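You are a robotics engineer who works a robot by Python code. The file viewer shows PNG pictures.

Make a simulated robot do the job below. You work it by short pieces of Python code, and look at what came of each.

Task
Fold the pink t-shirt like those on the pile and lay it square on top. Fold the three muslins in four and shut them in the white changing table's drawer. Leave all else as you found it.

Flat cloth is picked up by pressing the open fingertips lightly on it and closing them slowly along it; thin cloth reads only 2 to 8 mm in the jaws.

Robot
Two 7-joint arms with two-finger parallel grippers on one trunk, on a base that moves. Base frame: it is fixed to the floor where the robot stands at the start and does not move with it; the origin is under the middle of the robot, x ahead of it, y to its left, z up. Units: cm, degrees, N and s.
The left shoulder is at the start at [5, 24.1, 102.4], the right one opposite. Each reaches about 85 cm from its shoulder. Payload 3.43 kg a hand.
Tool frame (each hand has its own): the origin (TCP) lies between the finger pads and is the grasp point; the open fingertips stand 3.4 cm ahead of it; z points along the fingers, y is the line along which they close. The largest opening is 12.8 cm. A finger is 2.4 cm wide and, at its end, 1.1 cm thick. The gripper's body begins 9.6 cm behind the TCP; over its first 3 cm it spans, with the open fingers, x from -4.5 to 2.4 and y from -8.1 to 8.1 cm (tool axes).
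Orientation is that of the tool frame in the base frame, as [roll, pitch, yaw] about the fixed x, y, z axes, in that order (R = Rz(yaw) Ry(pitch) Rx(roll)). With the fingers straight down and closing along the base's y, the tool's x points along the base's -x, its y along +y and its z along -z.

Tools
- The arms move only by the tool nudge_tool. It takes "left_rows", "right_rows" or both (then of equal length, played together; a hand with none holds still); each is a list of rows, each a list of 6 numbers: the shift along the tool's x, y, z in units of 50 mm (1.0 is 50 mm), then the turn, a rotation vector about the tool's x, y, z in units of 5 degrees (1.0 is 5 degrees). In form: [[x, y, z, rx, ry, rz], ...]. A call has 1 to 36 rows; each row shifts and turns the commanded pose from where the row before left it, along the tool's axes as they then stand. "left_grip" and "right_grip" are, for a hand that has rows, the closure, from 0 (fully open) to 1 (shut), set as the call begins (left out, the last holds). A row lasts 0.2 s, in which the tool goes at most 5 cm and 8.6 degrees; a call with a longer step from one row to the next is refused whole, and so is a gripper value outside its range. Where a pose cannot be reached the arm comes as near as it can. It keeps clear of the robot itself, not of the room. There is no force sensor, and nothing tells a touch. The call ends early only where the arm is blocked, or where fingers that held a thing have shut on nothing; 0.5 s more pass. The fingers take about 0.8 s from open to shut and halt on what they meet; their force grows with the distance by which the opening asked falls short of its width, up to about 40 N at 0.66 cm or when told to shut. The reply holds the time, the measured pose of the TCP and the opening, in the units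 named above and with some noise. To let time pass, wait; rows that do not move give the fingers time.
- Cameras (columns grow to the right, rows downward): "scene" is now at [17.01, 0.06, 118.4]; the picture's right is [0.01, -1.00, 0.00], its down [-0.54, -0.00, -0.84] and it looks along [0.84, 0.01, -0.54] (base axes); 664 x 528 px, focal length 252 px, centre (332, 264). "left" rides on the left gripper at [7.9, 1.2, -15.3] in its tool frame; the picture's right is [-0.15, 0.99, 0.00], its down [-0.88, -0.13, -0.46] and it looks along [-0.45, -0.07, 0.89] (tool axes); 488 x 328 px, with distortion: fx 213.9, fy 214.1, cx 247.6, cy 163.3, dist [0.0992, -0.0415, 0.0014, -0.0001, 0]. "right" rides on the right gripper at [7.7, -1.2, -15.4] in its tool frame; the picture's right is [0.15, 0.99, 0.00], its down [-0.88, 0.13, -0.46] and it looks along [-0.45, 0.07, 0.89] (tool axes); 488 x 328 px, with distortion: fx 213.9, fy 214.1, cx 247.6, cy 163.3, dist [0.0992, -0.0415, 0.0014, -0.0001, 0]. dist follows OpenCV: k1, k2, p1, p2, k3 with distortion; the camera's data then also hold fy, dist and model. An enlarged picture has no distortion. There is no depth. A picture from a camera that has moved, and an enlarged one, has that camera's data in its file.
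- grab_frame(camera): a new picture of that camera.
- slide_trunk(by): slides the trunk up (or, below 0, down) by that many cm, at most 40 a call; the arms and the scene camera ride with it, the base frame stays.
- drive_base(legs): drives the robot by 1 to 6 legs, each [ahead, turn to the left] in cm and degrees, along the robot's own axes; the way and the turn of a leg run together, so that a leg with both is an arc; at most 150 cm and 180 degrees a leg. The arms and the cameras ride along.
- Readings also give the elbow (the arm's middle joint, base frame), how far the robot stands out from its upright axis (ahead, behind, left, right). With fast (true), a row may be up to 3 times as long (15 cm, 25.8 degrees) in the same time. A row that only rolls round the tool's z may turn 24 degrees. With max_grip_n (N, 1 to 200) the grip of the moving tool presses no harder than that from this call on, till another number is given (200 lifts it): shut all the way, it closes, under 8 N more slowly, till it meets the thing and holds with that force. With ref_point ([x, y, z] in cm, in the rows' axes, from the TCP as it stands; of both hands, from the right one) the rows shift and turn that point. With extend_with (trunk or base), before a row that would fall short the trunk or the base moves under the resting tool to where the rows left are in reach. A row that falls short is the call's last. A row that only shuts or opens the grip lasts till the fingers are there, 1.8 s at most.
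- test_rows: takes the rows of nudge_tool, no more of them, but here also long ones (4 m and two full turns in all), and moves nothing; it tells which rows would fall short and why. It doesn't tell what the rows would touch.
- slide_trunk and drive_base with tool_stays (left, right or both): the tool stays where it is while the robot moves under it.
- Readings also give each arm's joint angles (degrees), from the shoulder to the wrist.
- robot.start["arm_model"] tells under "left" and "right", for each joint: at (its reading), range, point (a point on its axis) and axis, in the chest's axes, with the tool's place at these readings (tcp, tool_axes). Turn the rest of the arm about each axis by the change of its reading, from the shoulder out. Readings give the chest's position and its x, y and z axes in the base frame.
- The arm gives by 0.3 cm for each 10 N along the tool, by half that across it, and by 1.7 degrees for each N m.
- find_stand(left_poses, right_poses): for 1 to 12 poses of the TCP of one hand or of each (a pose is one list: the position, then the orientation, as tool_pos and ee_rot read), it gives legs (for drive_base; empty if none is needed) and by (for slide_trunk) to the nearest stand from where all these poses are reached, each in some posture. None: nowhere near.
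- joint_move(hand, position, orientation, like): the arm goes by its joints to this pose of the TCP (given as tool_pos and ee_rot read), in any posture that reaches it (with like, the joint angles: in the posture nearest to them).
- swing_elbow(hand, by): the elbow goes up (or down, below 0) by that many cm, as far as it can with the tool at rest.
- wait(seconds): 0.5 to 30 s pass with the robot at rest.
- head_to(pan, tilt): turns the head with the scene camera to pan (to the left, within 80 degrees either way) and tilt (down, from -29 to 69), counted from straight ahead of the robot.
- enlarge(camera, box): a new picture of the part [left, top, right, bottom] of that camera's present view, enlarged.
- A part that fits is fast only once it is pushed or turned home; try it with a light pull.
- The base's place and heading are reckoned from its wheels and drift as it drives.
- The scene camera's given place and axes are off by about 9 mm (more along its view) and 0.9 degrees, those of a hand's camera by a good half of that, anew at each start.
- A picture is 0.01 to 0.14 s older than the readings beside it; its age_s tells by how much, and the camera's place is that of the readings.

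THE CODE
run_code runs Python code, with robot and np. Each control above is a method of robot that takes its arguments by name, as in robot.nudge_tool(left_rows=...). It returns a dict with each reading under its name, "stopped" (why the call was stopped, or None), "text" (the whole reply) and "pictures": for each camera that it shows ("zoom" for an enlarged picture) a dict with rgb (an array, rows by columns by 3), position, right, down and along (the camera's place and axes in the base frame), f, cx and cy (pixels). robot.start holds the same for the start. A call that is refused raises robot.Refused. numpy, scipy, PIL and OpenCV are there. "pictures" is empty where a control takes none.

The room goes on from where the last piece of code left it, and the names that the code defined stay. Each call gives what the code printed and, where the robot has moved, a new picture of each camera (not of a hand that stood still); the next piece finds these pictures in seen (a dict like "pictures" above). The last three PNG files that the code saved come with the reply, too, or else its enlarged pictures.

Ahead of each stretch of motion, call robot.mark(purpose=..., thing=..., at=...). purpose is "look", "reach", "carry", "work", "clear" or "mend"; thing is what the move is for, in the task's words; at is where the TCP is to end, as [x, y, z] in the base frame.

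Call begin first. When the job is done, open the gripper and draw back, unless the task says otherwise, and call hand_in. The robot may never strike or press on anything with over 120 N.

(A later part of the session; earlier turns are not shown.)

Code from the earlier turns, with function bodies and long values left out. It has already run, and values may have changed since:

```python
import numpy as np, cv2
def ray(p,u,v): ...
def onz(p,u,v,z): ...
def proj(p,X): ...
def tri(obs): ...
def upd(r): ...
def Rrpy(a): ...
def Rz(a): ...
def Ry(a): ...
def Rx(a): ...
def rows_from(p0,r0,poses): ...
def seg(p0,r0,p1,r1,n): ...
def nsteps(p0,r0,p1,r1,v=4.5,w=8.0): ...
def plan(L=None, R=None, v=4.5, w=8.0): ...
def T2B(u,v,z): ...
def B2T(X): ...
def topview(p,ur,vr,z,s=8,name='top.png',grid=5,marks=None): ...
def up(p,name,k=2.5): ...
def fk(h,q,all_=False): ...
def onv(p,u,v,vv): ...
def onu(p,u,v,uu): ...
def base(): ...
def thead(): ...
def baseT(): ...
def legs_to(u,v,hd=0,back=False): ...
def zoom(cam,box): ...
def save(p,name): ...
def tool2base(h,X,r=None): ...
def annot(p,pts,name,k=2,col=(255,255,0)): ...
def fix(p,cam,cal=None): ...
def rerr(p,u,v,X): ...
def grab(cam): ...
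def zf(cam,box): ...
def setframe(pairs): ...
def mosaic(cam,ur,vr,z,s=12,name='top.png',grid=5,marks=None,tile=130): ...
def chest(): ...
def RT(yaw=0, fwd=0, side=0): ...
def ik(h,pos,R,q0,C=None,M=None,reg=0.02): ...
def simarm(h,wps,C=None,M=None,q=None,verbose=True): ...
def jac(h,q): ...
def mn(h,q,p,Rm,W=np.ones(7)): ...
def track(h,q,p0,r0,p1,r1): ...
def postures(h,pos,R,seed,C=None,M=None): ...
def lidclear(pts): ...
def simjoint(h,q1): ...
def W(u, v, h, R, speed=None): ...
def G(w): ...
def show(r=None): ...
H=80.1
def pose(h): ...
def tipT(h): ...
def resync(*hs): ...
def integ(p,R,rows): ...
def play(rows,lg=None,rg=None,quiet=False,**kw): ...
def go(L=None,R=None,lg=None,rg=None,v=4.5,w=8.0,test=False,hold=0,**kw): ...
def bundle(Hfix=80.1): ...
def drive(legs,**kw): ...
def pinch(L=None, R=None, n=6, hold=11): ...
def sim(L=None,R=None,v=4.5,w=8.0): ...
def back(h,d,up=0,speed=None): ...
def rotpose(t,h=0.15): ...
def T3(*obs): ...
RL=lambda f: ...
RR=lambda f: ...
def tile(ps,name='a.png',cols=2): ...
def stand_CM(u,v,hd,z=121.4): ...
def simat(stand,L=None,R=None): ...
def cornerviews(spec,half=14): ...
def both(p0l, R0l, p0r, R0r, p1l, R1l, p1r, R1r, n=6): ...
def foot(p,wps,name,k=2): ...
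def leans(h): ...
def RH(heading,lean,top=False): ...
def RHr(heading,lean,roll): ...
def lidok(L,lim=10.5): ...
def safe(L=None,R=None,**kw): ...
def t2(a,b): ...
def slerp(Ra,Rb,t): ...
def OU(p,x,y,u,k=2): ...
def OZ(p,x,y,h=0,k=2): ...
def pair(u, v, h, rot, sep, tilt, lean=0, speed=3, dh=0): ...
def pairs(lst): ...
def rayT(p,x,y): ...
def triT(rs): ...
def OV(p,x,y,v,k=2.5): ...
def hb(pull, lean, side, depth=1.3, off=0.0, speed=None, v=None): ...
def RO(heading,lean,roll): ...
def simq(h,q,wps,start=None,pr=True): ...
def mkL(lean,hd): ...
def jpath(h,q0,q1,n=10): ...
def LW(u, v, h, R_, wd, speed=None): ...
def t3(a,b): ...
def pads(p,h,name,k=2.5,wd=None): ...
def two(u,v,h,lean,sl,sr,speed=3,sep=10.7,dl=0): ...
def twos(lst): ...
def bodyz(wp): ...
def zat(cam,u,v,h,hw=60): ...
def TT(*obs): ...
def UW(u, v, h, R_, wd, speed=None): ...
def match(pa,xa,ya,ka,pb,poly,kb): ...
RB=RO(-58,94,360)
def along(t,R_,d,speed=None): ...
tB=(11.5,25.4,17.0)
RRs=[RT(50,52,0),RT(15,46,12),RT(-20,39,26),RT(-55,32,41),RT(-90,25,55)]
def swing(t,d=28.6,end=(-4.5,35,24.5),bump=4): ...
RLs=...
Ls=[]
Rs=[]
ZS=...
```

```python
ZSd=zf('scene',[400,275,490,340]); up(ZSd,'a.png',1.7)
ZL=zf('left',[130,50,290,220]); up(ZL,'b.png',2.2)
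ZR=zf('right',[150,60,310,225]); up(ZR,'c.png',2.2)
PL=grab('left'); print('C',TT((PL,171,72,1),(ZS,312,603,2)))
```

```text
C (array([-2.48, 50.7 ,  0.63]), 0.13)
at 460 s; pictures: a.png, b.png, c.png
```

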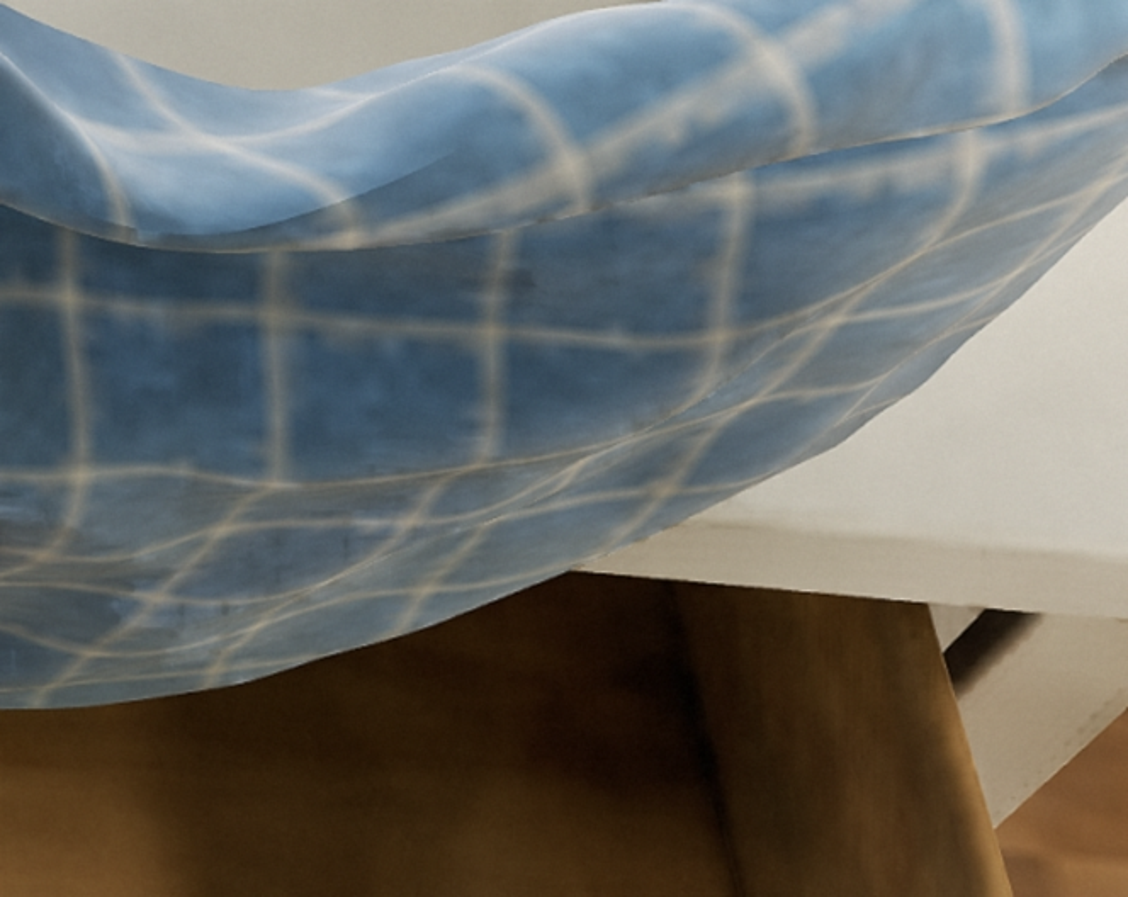

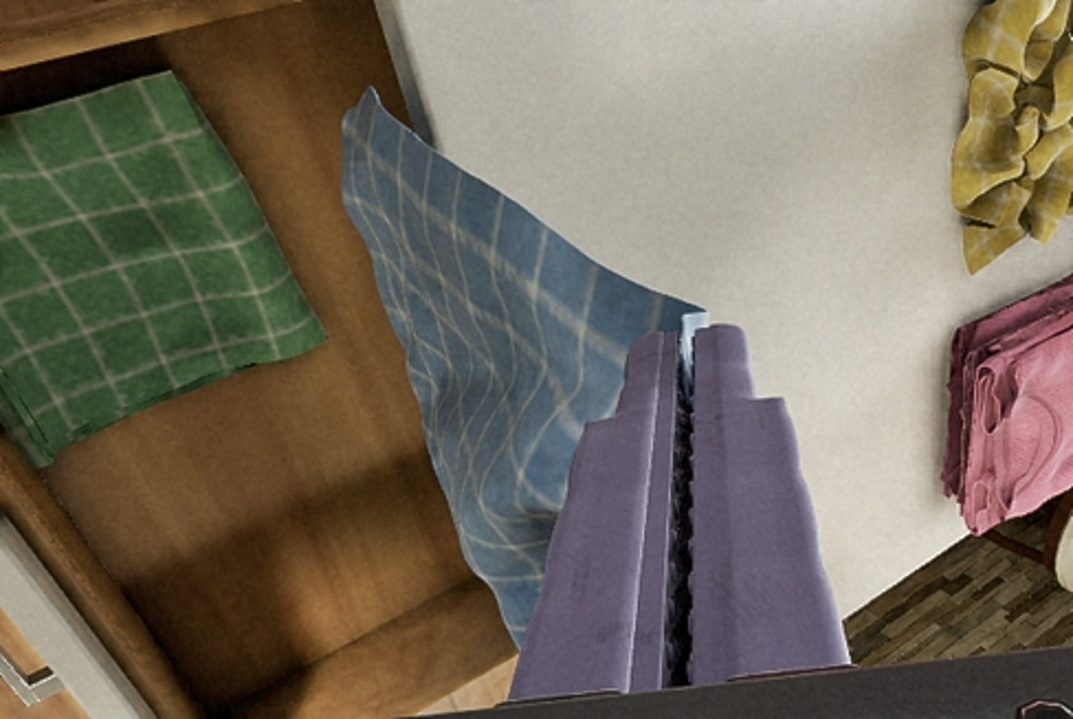

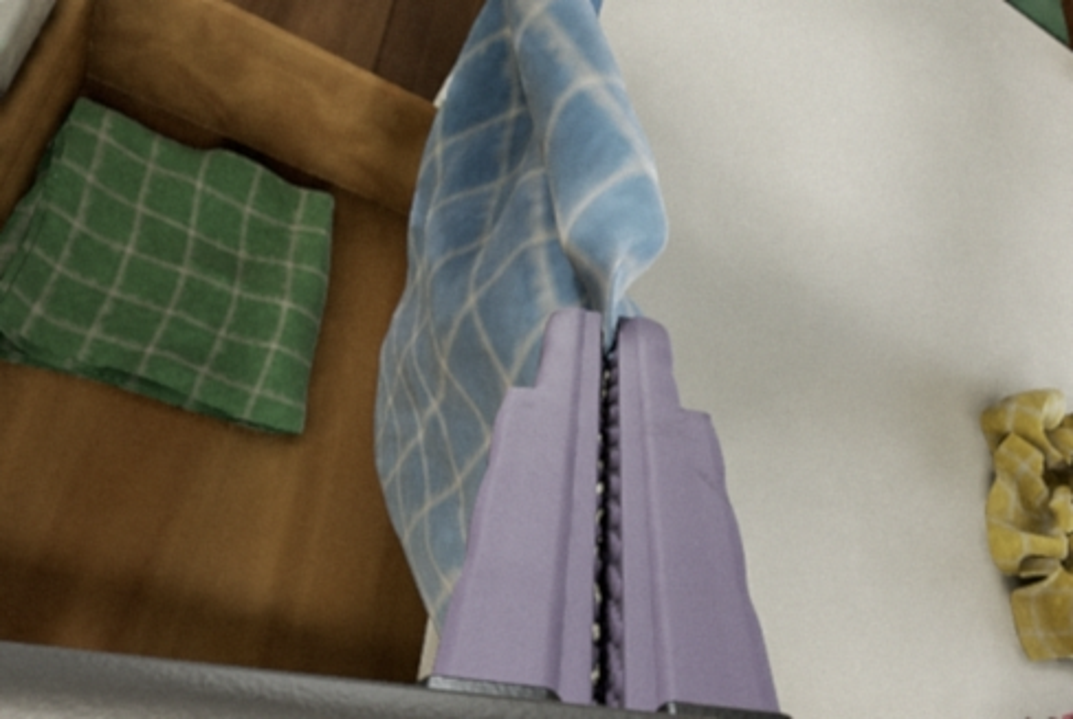

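```python
print('A',[OZ(ZSd,837,447,h,1.7).tolist() for h in (0,1,2,3)])
Ls=[W(-7.5,48.9,24,RT(270,33,-10),2.5),W(-6.5,48.9,21,RT(270,33,-10),2.5),W(0,48.9,20,RT(270,35,-10),3),W(8,48.9,17,RT(270,38,-10),3),W(14,48.9,13.5,RT(270,40,-10),2.5),W(18,48.9,10.5,RT(270,42,-10),2)]
Rs=[W(-8,21.1,17.5,RT(-90,25,55),2.5),W(-7,21.1,14.5,RT(-90,25,55),2.5),W(0,21.1,13.5,RT(-90,29,52),3),W(6,21.1,11.3,RT(-90,33,49),3),W(10.5,21.1,8.8,RT(-90,37,46),2.5),W(13.5,21.1,6.3,RT(-90,40,45),2)]
sim(Ls,Rs)
if safe(Ls,Rs):
    robot.mark(purpose='work',thing='blue muslin',at=list(map(float,Ls[-1][0])))
    go(Ls,Rs)
    ZS=zat('scene',4,35,2,110); up(ZS,'a.png',2)
```

```text
A [[1.7, 15.8], [1.1, 16.4], [0.4, 16.9], [-0.2, 17.5]]
l [ -9.3  49.5 106.9] q [107  29 -93 136  70 -83  16] err 0.0 elbow [-16.  83. 129.] wrist [-22.  54. 126.] lid 26.6
l [ -8.3  49.5 103.9] q [103  29 -97 135  63 -81  17] err 0.0 elbow [-16.  83. 128.] wrist [-21.  54. 123.] lid 25.6
l [ -1.9  49.5 102.8] q [ 101   30 -100  125   59  -75    8] err 0.0 elbow [-16.  83. 126.] wrist [-15.  54. 122.] lid 24.6
l [ 5.9 49.5 99.7] q [  96   28 -103  110   53  -65    0] err 0.0 elbow [-15.  82. 124.] wrist [ -8.  54. 118.] lid 24.3
l [11.8 49.5 96.2] q [  92   24 -105   97   49  -57   -4] err 0.0 elbow [-14.  81. 122.] wrist [ -3.  54. 114.] lid 24.6
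l [15.8 49.5 93.1] q [  88   21 -107   86   46  -51   -7] err 0.0 elbow [-13.  79. 120.] wrist [  0.  54. 110.] lid 25.7
r [-8.8 18.3 99.4] q [ 65  92 -84 112 147 -48  64] err 0.0 elbow [-42. -10. 121.] wrist [-15.  -1. 112.] 
r [-7.8 18.3 96.4] q [ 63  88 -86 109 148 -46  59] err 0.0 elbow [-40. -10. 120.] wrist [-14.  -1. 109.] 
r [-1.  18.4 95.4] q [ 65  78 -85  98 144 -45  61] err 0.0 elbow [-35.  -9. 118.] wrist [ -8.  -0. 108.] 
r [ 4.8 18.5 93.3] q [ 65  69 -85  88 142 -43  58] err 0.0 elbow [-31.  -7. 116.] wrist [ -4.   1. 106.] 
r [ 9.1 18.7 90.8] q [ 63  62 -84  79 141 -39  54] err 0.0 elbow [-28.  -5. 114.] wrist [ -1.   2. 104.] 
r [12.  18.7 88.2] q [ 60  56 -82  70 144 -39  46] err 0.0 elbow [-26.  -3. 112.] wrist [  1.   2. 101.] 
16 rows: every row is in reach
t 463.5 stopped None
  left tip [17.96 48.88 10.41] w 0.16 q [  87   21 -106   86   46  -51   -7] elbow [-13.  79. 119.]
  right tip [13.48 21.15  6.19] w 0.2 q [ 61  56 -83  70 144 -39  46] elbow [-26.  -3. 112.]
at 464 s; pictures: scene, right, left, a.png
```

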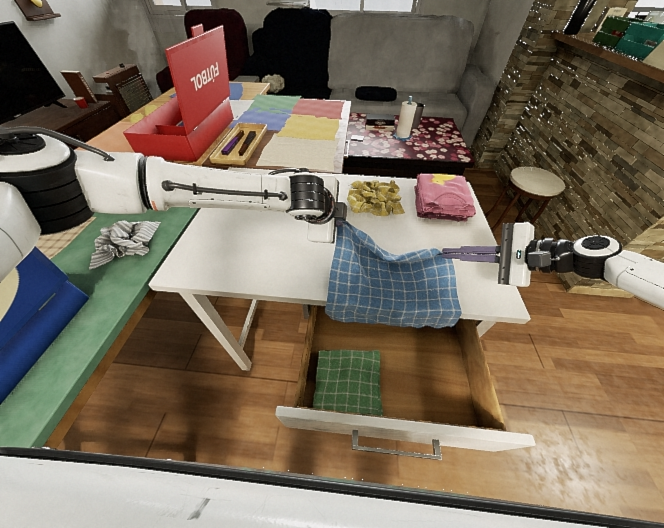

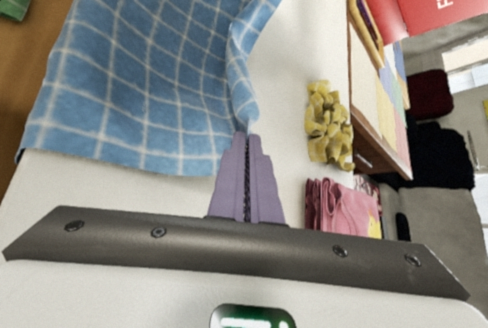

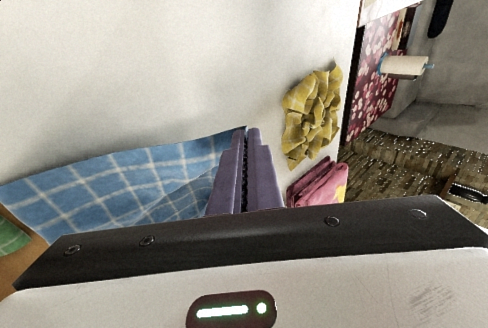

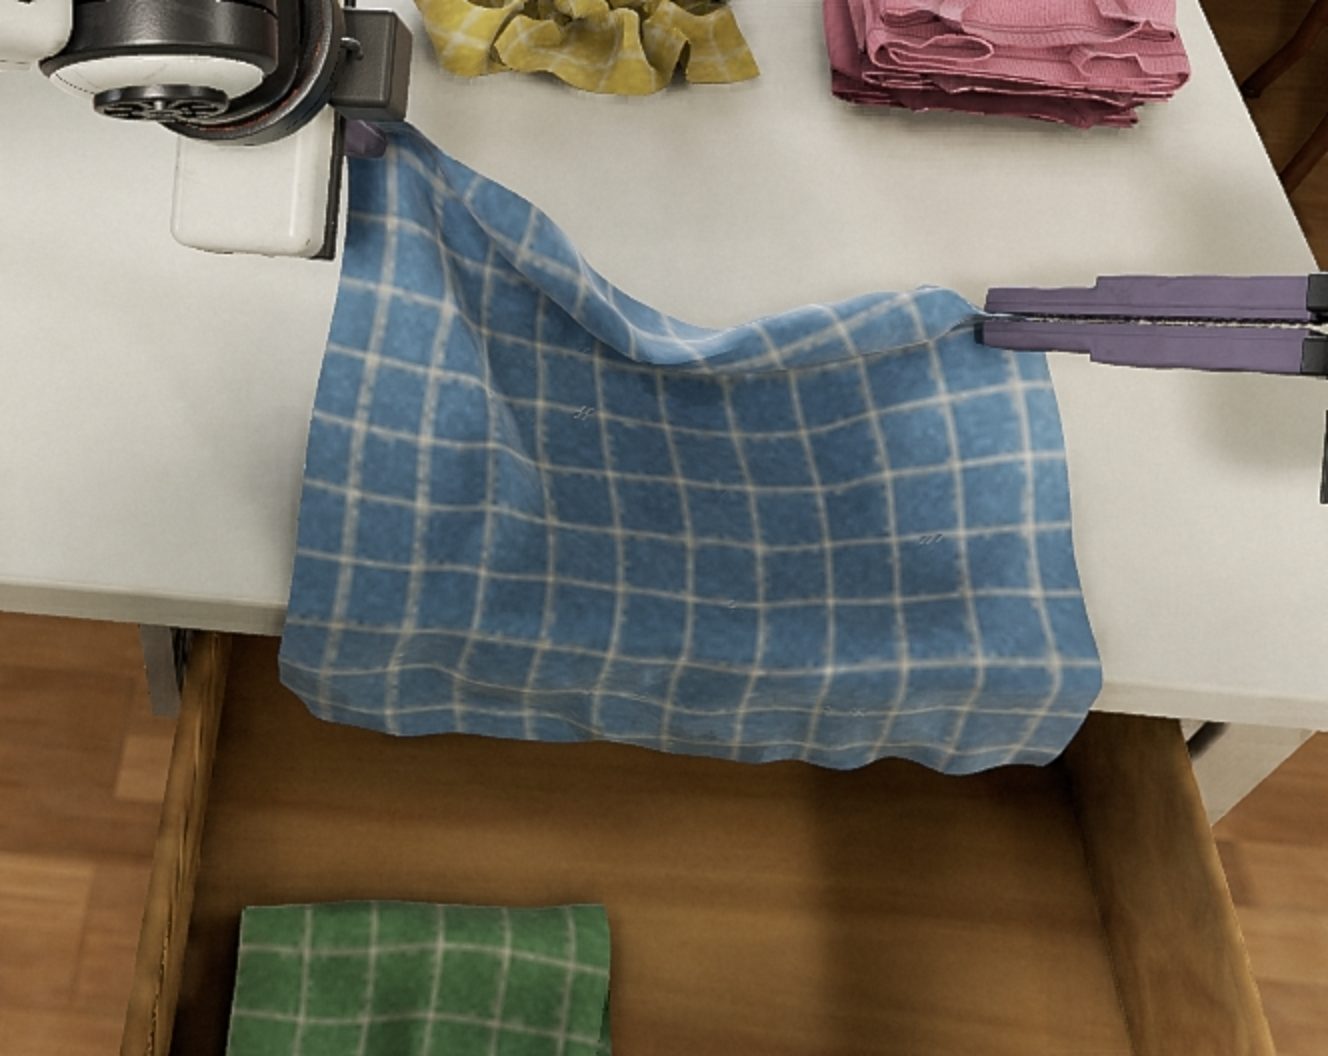

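```python
Ls=[W(21.8,48.9,8,RT(270,44,-10),2),W(24.2,48.9,3.5,RT(270,46,-10),2)]
Rs=[W(16.5,21.0,5.3,RT(-90,43,43),2),W(18.4,20.9,3.6,RT(-90,44,42),2)]
if safe(Ls,Rs):
    go(Ls,Rs)
    ZS=zat('scene',4,35,2,110); up(ZS,'a.png',2)
```

```text
6 rows: every row is in reach
t 465.9 stopped None
  left tip [24.2  48.92  3.48] w 0.16 q [  78   12 -109   63   40  -37   -9] elbow [-13.  74. 114.]
  right tip [18.39 21.02  3.55] w 0.2 q [ 56  46 -75  56 140 -40  41] elbow [-23.   0. 109.]
at 466 s; pictures: scene, right, left, a.png
```

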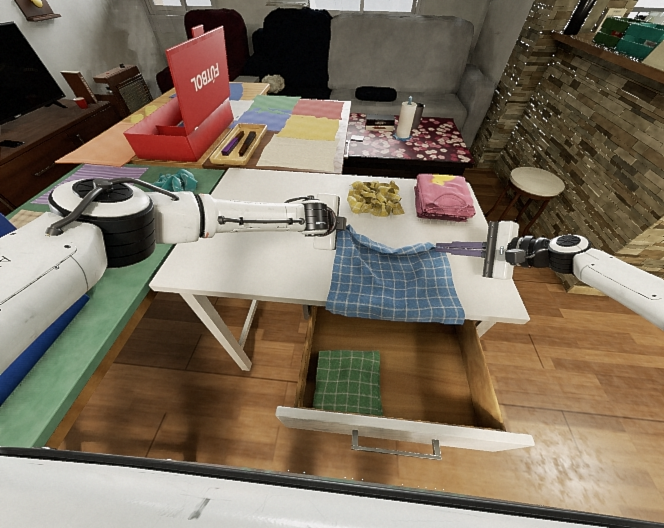

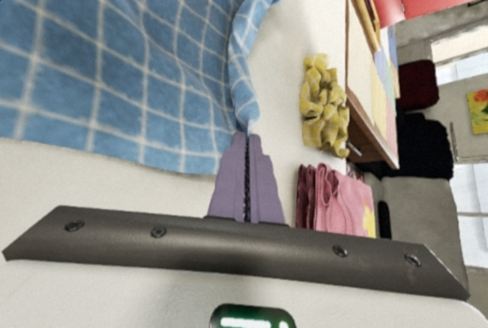

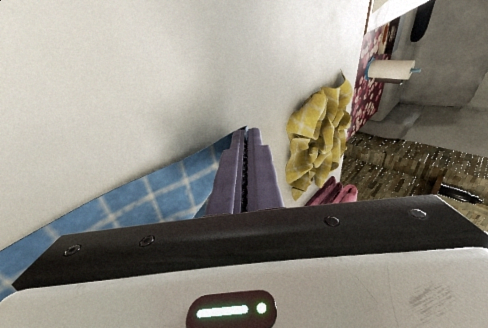

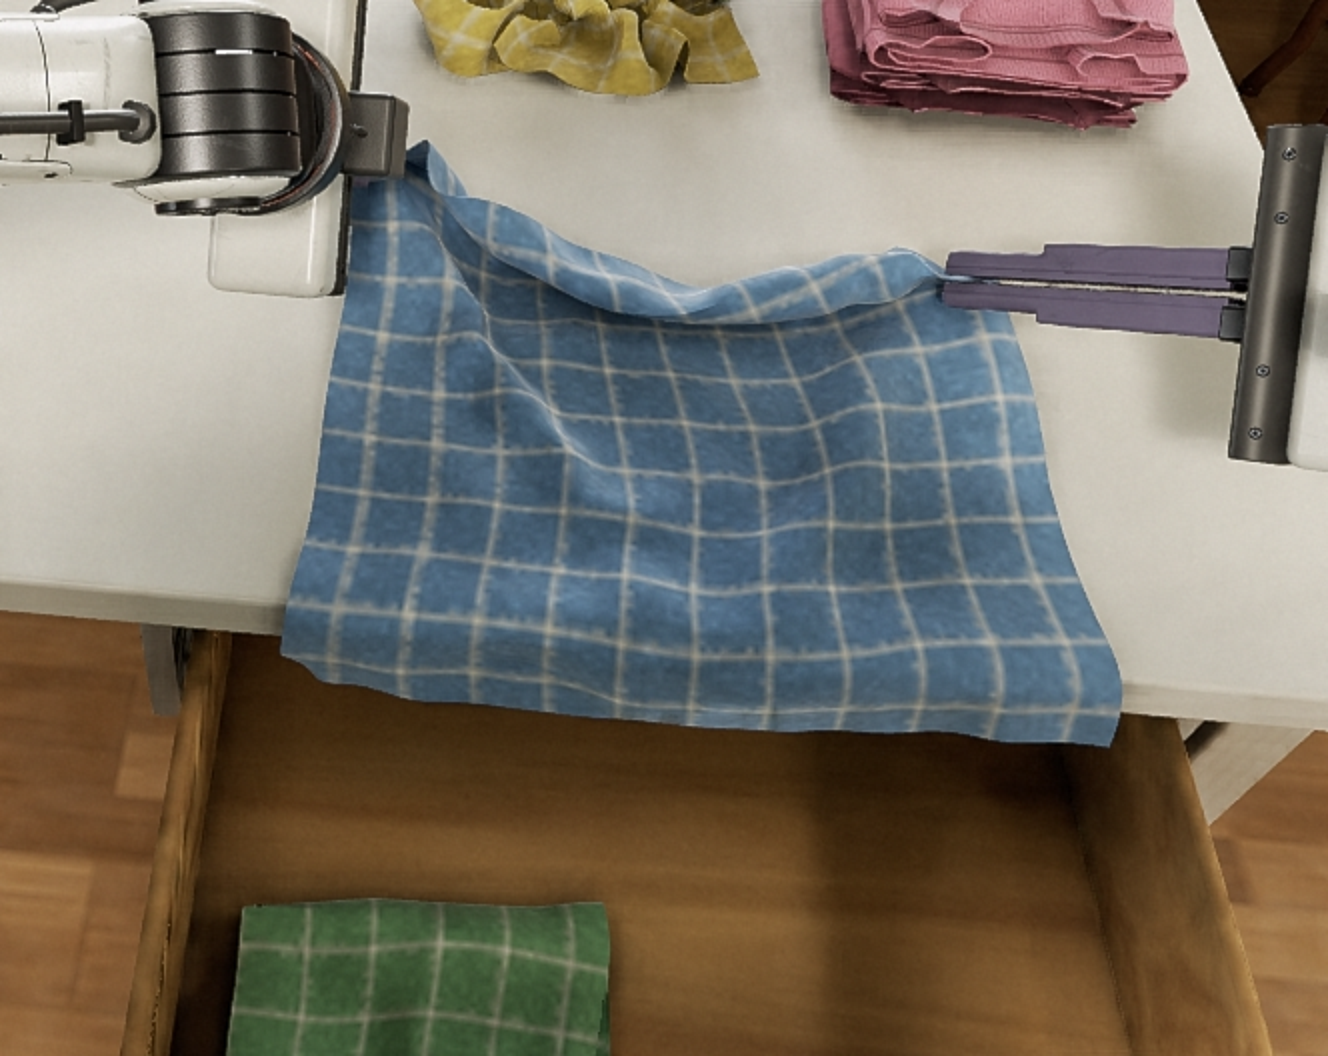

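```python
print('C',OZ(ZS,281,654,-0.5),'A',OZ(ZS,1112,746,-1.5),'edges',OZ(ZS,290,600,0),OZ(ZS,1120,680,0))
RLh=RO(-14,50,270); RRh=RO(6,50,90); wd=9
Ls=[W(24.2,48.9,3.6,RT(270,46,-10),0.2),W(21,49.6,7.5,RT(270,46,-10),2.5),W(10,50,11,RT(270,46,-10),4),W(0,50,9,RO(-14,48,270),4),LW(-6,49.8,-2,RLh,wd,3.5),LW(-5,49.6,-4.8,RLh,wd,2.5)]
Rs=[W(18.4,20.9,3.7,RT(-90,44,42),0.2),W(15.5,16.5,7,RT(-90,44,42),2.5),W(8,16,11,RT(-20,44,22),4),W(0,18,9,RT(55,47,9),4),LW(-6,19,-2,RRh,wd,3.5),LW(-5,19.1,-4.8,RRh,wd,2.5)]
sim(Ls,Rs); print(safe(Ls,Rs))
```

```text
C [-2.1 50.3] A [-2.3 16.9] edges [ 0.2 50.2] [-0.1 16.7]
l [21.8 49.5 86. ] q [  78   12 -109   63   39  -37   -9] err 0.0 elbow [-13.  74. 114.] wrist [  5.  54. 102.] lid 30.1
l [18.6 50.2 89.9] q [  82   19 -108   79   37  -45   -4] err 0.0 elbow [-13.  78. 117.] wrist [  2.  54. 106.] lid 26.8
l [ 7.6 50.6 93.4] q [  85   29 -107  109   30  -63    8] err 0.0 elbow [-15.  83. 119.] wrist [ -9.  55. 110.] lid 22.1
l [-2.5 50.6 91.4] q [  82   29 -114  126   18  -77   12] err 0.0 elbow [-15.  83. 117.] wrist [-19.  55. 107.] lid 21.3
l [-5.7 49.7 83.7] q [  71   24 -121  121    2  -80   19] err 0.0 elbow [-16.  81. 111.] wrist [-23.  54.  99.] lid 21.7
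l [-4.7 49.5 80.9] q [  68   23 -122  115   -1  -76   21] err 0.0 elbow [-16.  80. 110.] wrist [-22.  54.  96.] lid 23.6
r [16.6 18.6 85.6] q [ 57  46 -75  56 140 -40  41] err 0.0 elbow [-23.   0. 109.] wrist [ 4.  3. 98.] 
r [13.7 14.2 88.9] q [ 57  56 -74  65 141 -42  42] err 0.0 elbow [-27.  -3. 112.] wrist [  2.  -2. 102.] 
r [ 5.8 14.7 93.4] q [ 69  77 -89 109  72 -25  50] err 0.0 elbow [-34.  -8. 118.] wrist [ -9.   6. 109.] 
r [-2.5 17.5 91.4] q [ 65  80 -97 132  16 -45  27] err 0.0 elbow [-36.  -9. 118.] wrist [-20.  14. 107.] 
r [-5.7 19.  83.7] q [  56   70 -107  129  -13  -56    9] err 0.0 elbow [-33.  -7. 114.] wrist [-24.  17.  99.] 
r [-4.7 19.1 80.9] q [  54   66 -107  123  -16  -54   12] err 0.0 elbow [-32.  -6. 112.] wrist [-23.  17.  96.] 
31 rows: every row is in reach
True
at 467 s; pictures: scene
```

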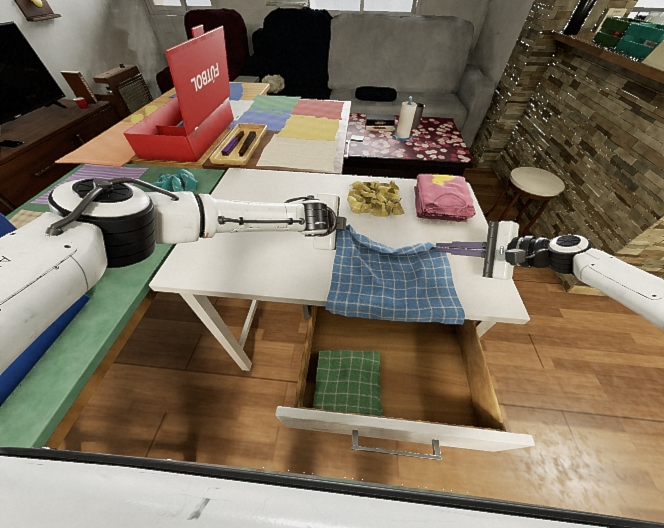

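```python
Ls[-2:]=[LW(-6,49.7,-2,RLh,wd,3.5),LW(-5,49.4,-4.8,RLh,wd,2.5)]
Rs[-2:]=[LW(-6,18.2,-2,RRh,wd,3.5),LW(-5,18.3,-4.8,RRh,wd,2.5)]
robot.mark(purpose='clear',thing='blue muslin',at=list(map(float,Ls[1][0])))
go([W(24.2,48.9,3.9,RT(270,46,-10),0.15)]+Ls[1:2],[W(18.4,20.9,4.0,RT(-90,44,42),0.15)]+Rs[1:2],lg=G(3.2),rg=G(3.2))
robot.mark(purpose='reach',thing='blue muslin corners',at=list(map(float,Ls[-1][0])))
go(Ls[2:],Rs[2:],lg=G(wd),rg=G(wd))
ZS=zat('scene',8,35,0,110); up(ZS,'a.png',2)
ZL=zat('left',-1.5,48.5,-1,70); ZR=zat('right',-1.5,18.7,-1,70); tile([pads(ZL,'left',None,1.6),pads(ZR,'right',None,1.6)],'b.png')
```

```text
t 468.5 stopped None
  left tip [21.01 49.6   7.5 ] w 3.2 q [  82   19 -107   79   37  -46   -5] elbow [-13.  78. 117.]
  right tip [15.54 16.55  6.88] w 3.2 q [ 56  56 -73  64 140 -42  43] elbow [-27.  -3. 111.]
t 475.0 stopped None
  left tip [-2.16 48.75 -1.32] w 9.04 q [  68   23 -122  115   -1  -76   21] elbow [-16.  80. 110.]
  right tip [-2.17 18.74 -1.42] w 9.04 q [  52   68 -106  123  -16  -52   12] elbow [-32.  -7. 113.]
at 475 s; pictures: scene, right, left, a.png, b.png
```

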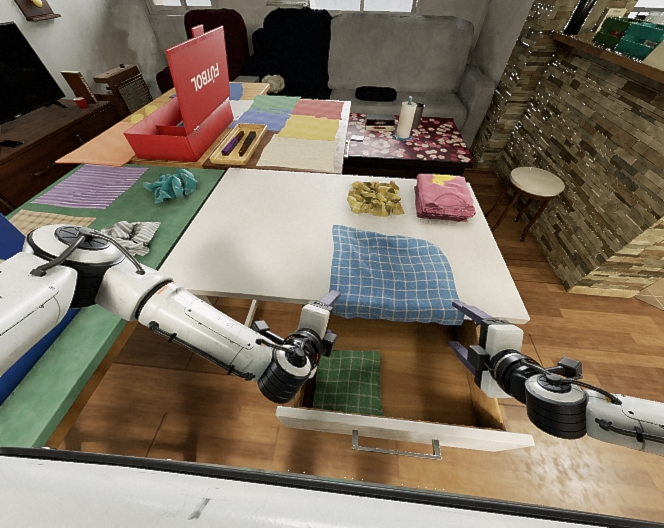

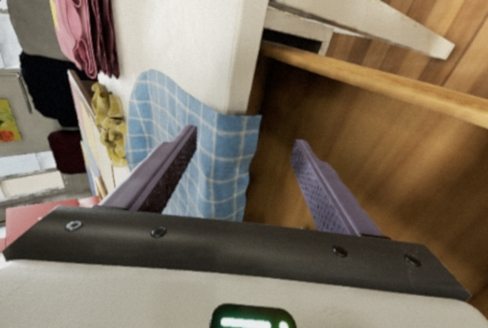

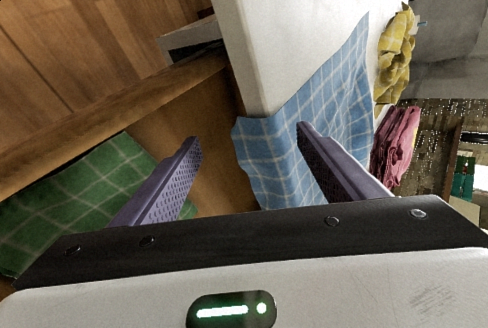

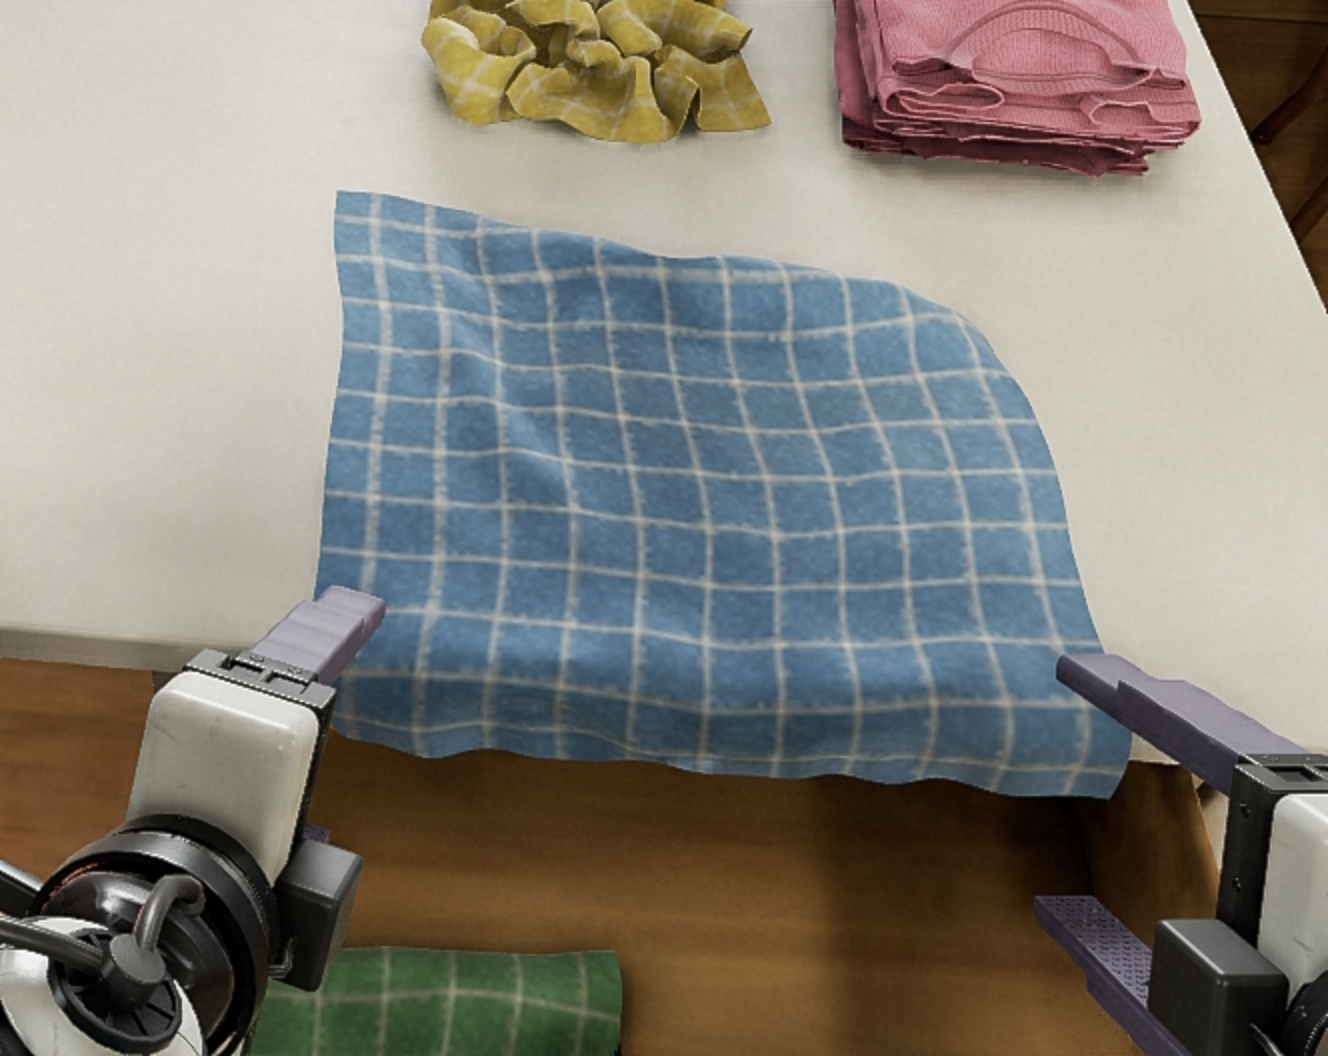

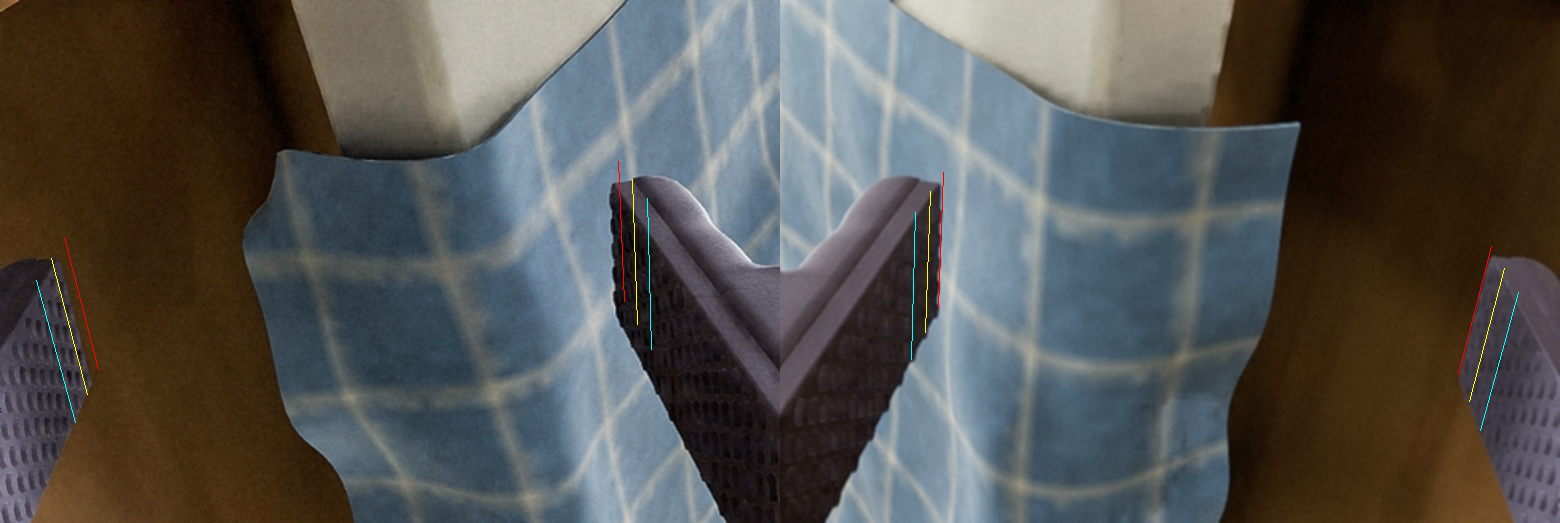

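```python
print('A',TT((ZS,1112,799,2),(ZR,519,123,1.6)),'A1',TT((ZS,1070,798,2),(ZR,504,208,1.6)),'A2',TT((ZS,1001,794,2),(ZR,477,338,1.6)))
print('x1',TT((ZS,1078,767,2),(ZR,418,215,1.6)),'x2',TT((ZS,1085,707,2),(ZR,258,205,1.6)))
print('C2',TT((ZS,420,757,2),(ZL,291,412,1.6)),'x',TT((ZS,424,725,2),(ZL,348,400,1.6)),'x',TT((ZS,423,677,2),(ZL,492,393,1.6)))
for u in (-1,-1.5,-2,-2.5): print(u,OU(ZL,280,151,u,1.6)-[0,0,H],OU(ZL,246,262,u,1.6)-[0,0,H])
print('left edge at table',OZ(ZL,530,98,0.1,1.6),OZ(ZL,480,145,0.1,1.6),'table edge',OZ(ZL,430,80,0,1.6),OZ(ZL,315,80,-2.7,1.6))
print('right edge at table',OZ(ZR,270,103,0.1,1.6),'table edge',OZ(ZR,328,50,0,1.6),OZ(ZR,445,50,-2.7,1.6))
```

```text
A (array([-1.45, 16.46, -3.42]), 0.05) A1 (array([-1.47, 18.09, -3.59]), 0.07) A2 (array([-1.49, 20.85, -3.73]), 0.07)
x1 (array([-0.93, 18.26, -2.  ]), 0.03) x2 (array([ 0.55, 18.52,  0.28]), 0.06)
C2 (array([-2.17, 44.94, -4.16]), 0.05) x (array([-1.27, 44.85, -3.27]), 0.18) x (array([-0.59, 45.12, -0.3 ]), 0.07)
-1 [-1.   50.18 -3.21] [-1.   47.56 -5.28]
-1.5 [-1.5  50.51 -2.64] [-1.5  47.99 -4.63]
-2 [-2.   50.84 -2.08] [-2.   48.42 -3.99]
-2.5 [-2.5  51.17 -1.52] [-2.5  48.85 -3.35]
left edge at table [ 1.8 49.8] [ 0.2 49.8] table edge [-0.4 51.3] [-0.2 51.1]
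right edge at table [ 1.  16.8] table edge [-0.2 15.5] [ 0.  15.7]
at 475 s; pictures: none, as the robot has not moved
```

```python
Ls=[UW(0.9,48.1,1.0,RLh,wd,1.5),UW(0.9,48.1,-0.08,RLh,wd,1.1),UW(3.2,48.1,-0.08,RLh,wd,0.8),UW(3.3,48.1,0.8,RLh,wd,1),LW(-0.9,48.2,-3.6,RLh,wd,2)]
Rs=[UW(0.9,18.5,1.0,RRh,wd,1.5),UW(0.9,18.5,-0.08,RRh,wd,1.1),UW(2.8,18.5,-0.08,RRh,wd,0.8),UW(2.9,18.5,0.8,RRh,wd,1),LW(-0.7,18.5,-3.6,RRh,wd,2)]
if safe(Ls,Rs):
    go(Ls,Rs)
    ZS=zat('scene',8,35,0,110); up(ZS,'a.png',2)
    ZL=zat('left',-1.5,48.5,-1,70); ZR=zat('right',-1.5,18.7,-1,70); tile([pads(ZL,'left',None,1.6),pads(ZR,'right',None,1.6)],'b.png')
```

```text
8 rows: every row is in reach
t 477.0 stopped None
  left tip [ 1.96 47.52 -0.07] w 9.04 q [  72   21 -119  110    5  -71   18] elbow [-15.  79. 111.]
  right tip [ 2.11 18.91 -0.29] w 9.04 q [  59   65 -106  119   -8  -49    8] elbow [-30.  -6. 113.]
at 478 s; pictures: scene, right, left, a.png, b.png
```

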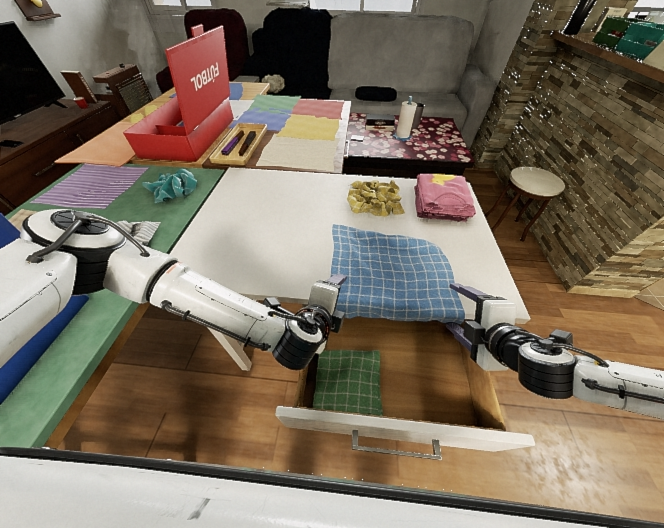

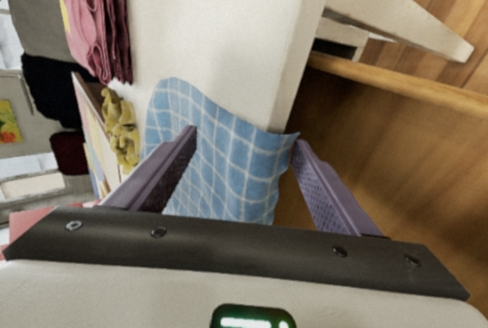

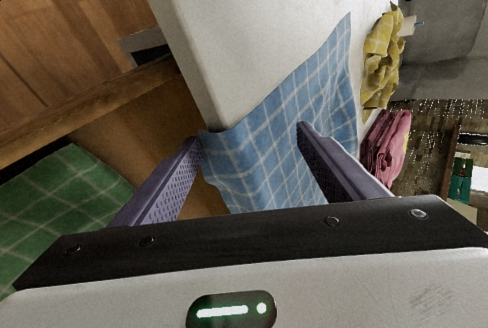

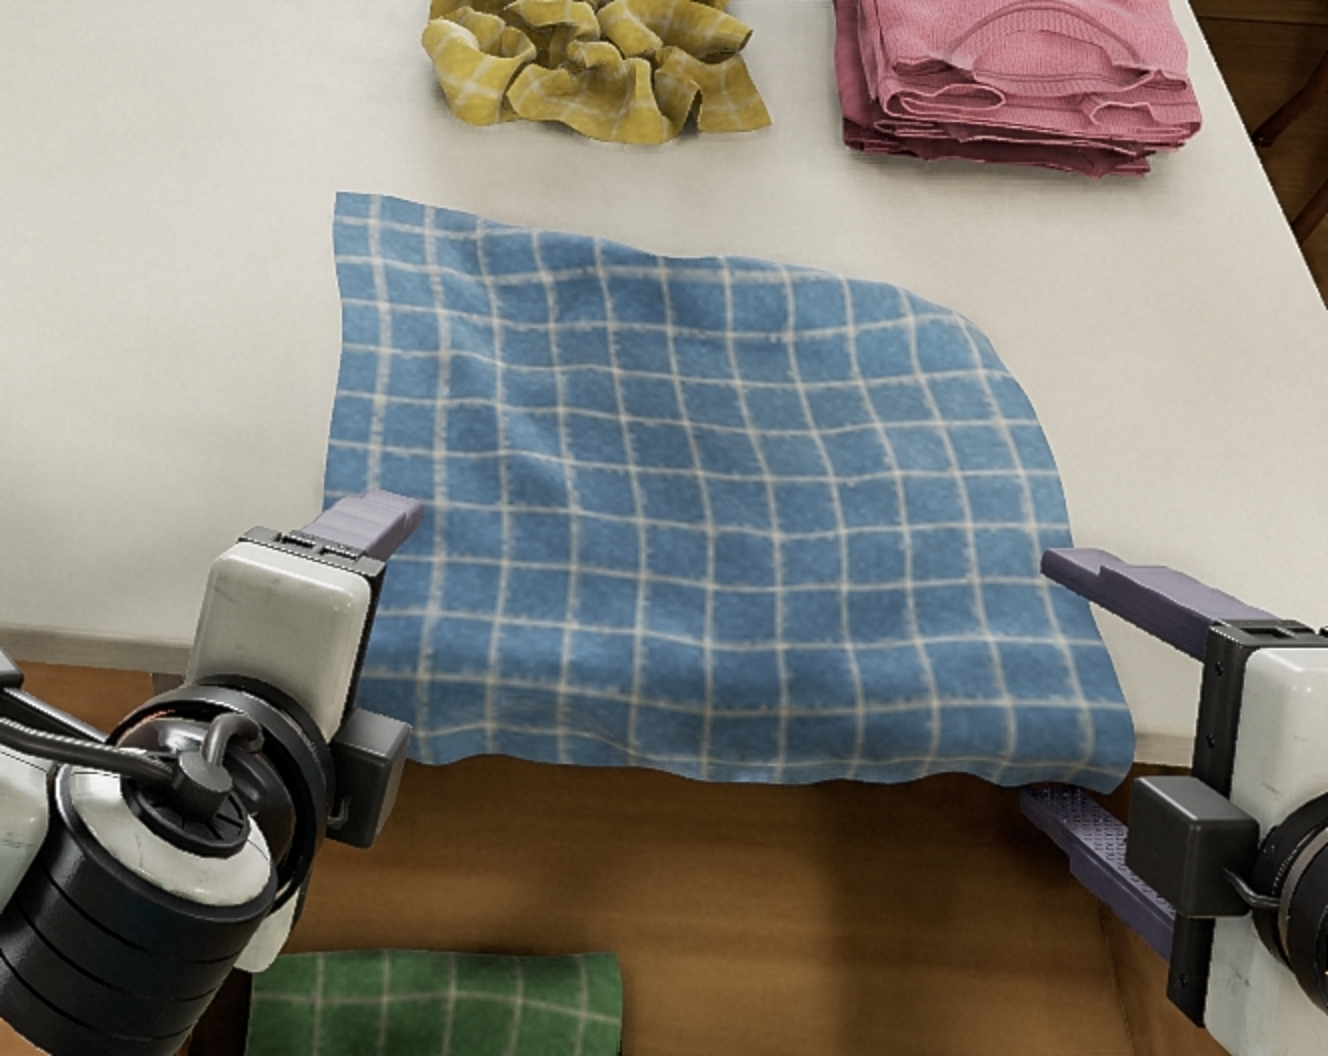

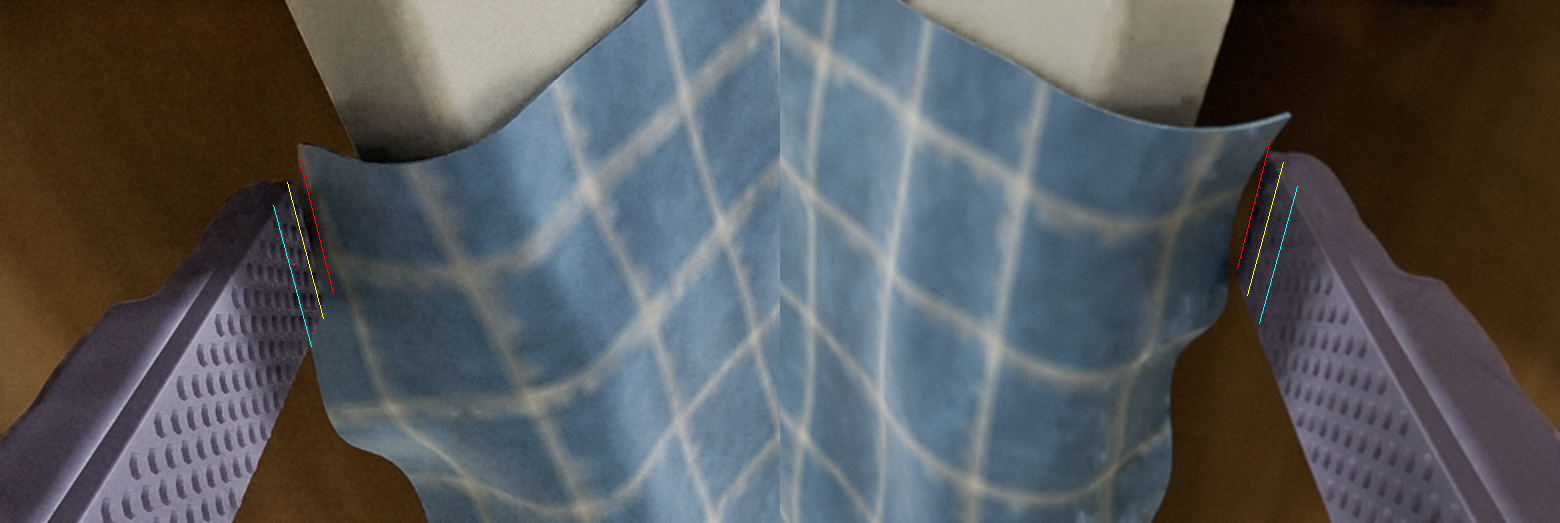

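```python
RLh2=RO(-9,68,270); RRh2=RO(6,68,90)
Ls=[LW(-1.0,48.2,-5.4,RO(-12,58,270),wd,1.2),LW(0.1,48.1,-5.5,RLh2,wd,1.2)]
Rs=[LW(-0.7,18.5,-5.0,RO(6,58,90),wd,1.2),LW(0.6,18.6,-5.0,RRh2,wd,1.2)]
arcL=[(0.1,-4.6),(-0.95,-3.85),(-1.8,-2.7),(-2.25,-1.3),(-2.25,0.0)]; arcR=[(0.6,-4.1),(-0.4,-3.5),(-1.2,-2.5),(-1.65,-1.2),(-1.65,0.0)]
La=[LW(u,48.1,h,RO(-9,l,270),wd,0.7) for (u,h),l in zip(arcL,(68,68,66,63,60))]; Ra=[LW(u,18.6,h,RO(6,l,90),wd,0.7) for (u,h),l in zip(arcR,(68,68,66,63,60))]
sim(Ls+La,Rs+Ra)
if safe(Ls+La,Rs+Ra):
    go(Ls,Rs)
    ZS=zat('scene',8,35,0,110); up(ZS,'a.png',2)
    ZL=zat('left',-1.5,48.5,-2,60); ZR=zat('right',-1.5,18.7,-2,60); tile([pads(ZL,'left',None,1.6),pads(ZR,'right',None,1.6)],'b.png')
```

```text
l [-1.5 48.3 80.3] q [  65   19 -122  106   -9  -77   25] err 0.0 elbow [-16.  78. 108.] wrist [-21.  52.  93.] lid 25.4
l [-1.3 48.3 80. ] q [  60   16 -124  101  -20  -85   30] err 0.0 elbow [-17.  76. 105.] wrist [-23.  52.  89.] lid 26.8
l [-1.3 48.3 80.9] q [  61   17 -124  103  -20  -85   29] err 0.0 elbow [-17.  77. 106.] wrist [-23.  52.  90.] lid 27.6
l [-2.4 48.3 81.7] q [  61   17 -124  105  -20  -88   29] err 0.0 elbow [-17.  77. 106.] wrist [-24.  52.  91.] lid 27.4
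l [-3.1 48.3 82.9] q [  62   18 -123  109  -17  -89   27] err 0.0 elbow [-17.  77. 106.] wrist [-24.  52.  92.] lid 26.9
l [-3.2 48.3 84.4] q [  64   19 -121  113  -12  -89   24] err 0.0 elbow [-16.  78. 107.] wrist [-24.  52.  95.] lid 26.2
l [-2.9 48.2 85.7] q [  67   20 -118  116   -6  -88   21] err 0.0 elbow [-16.  78. 109.] wrist [-23.  51.  97.] lid 25.6
r [-1.2 18.4 80.7] q [  50   64 -105  116  -28  -52   20] err 0.0 elbow [-31.  -6. 111.] wrist [-21.  16.  93.] 
r [-0.9 18.4 80.5] q [  43   61 -104  110  -46  -57   31] err 0.0 elbow [-32.  -5. 109.] wrist [-23.  16.  89.] 
r [-0.9 18.4 81.4] q [  44   62 -103  112  -45  -57   30] err 0.0 elbow [-32.  -5. 109.] wrist [-23.  16.  90.] 
r [-1.9 18.4 82. ] q [  44   63 -104  115  -45  -58   29] err 0.0 elbow [-32.  -6. 110.] wrist [-24.  16.  91.] 
r [-2.5 18.5 83.1] q [  45   66 -104  118  -41  -57   26] err 0.0 elbow [-33.  -6. 111.] wrist [-24.  16.  93.] 
r [-2.6 18.5 84.5] q [  48   68 -103  123  -34  -56   21] err 0.0 elbow [-33.  -7. 112.] wrist [-24.  16.  95.] 
r [-2.3 18.5 85.7] q [  52   69 -103  125  -26  -55   15] err 0.0 elbow [-33.  -7. 113.] wrist [-23.  16.  97.] 
15 rows: every row is in reach
t 478.8 stopped None
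  left tip [ 1.82 47.94 -1.26] w 9.04 q [  60   16 -124  101  -20  -85   30] elbow [-17.  77. 105.]
  right tip [ 2.3  18.88 -0.91] w 9.04 q [  43   61 -103  110  -46  -56   32] elbow [-32.  -5. 109.]
at 479 s; pictures: scene, right, left, a.png, b.png
```

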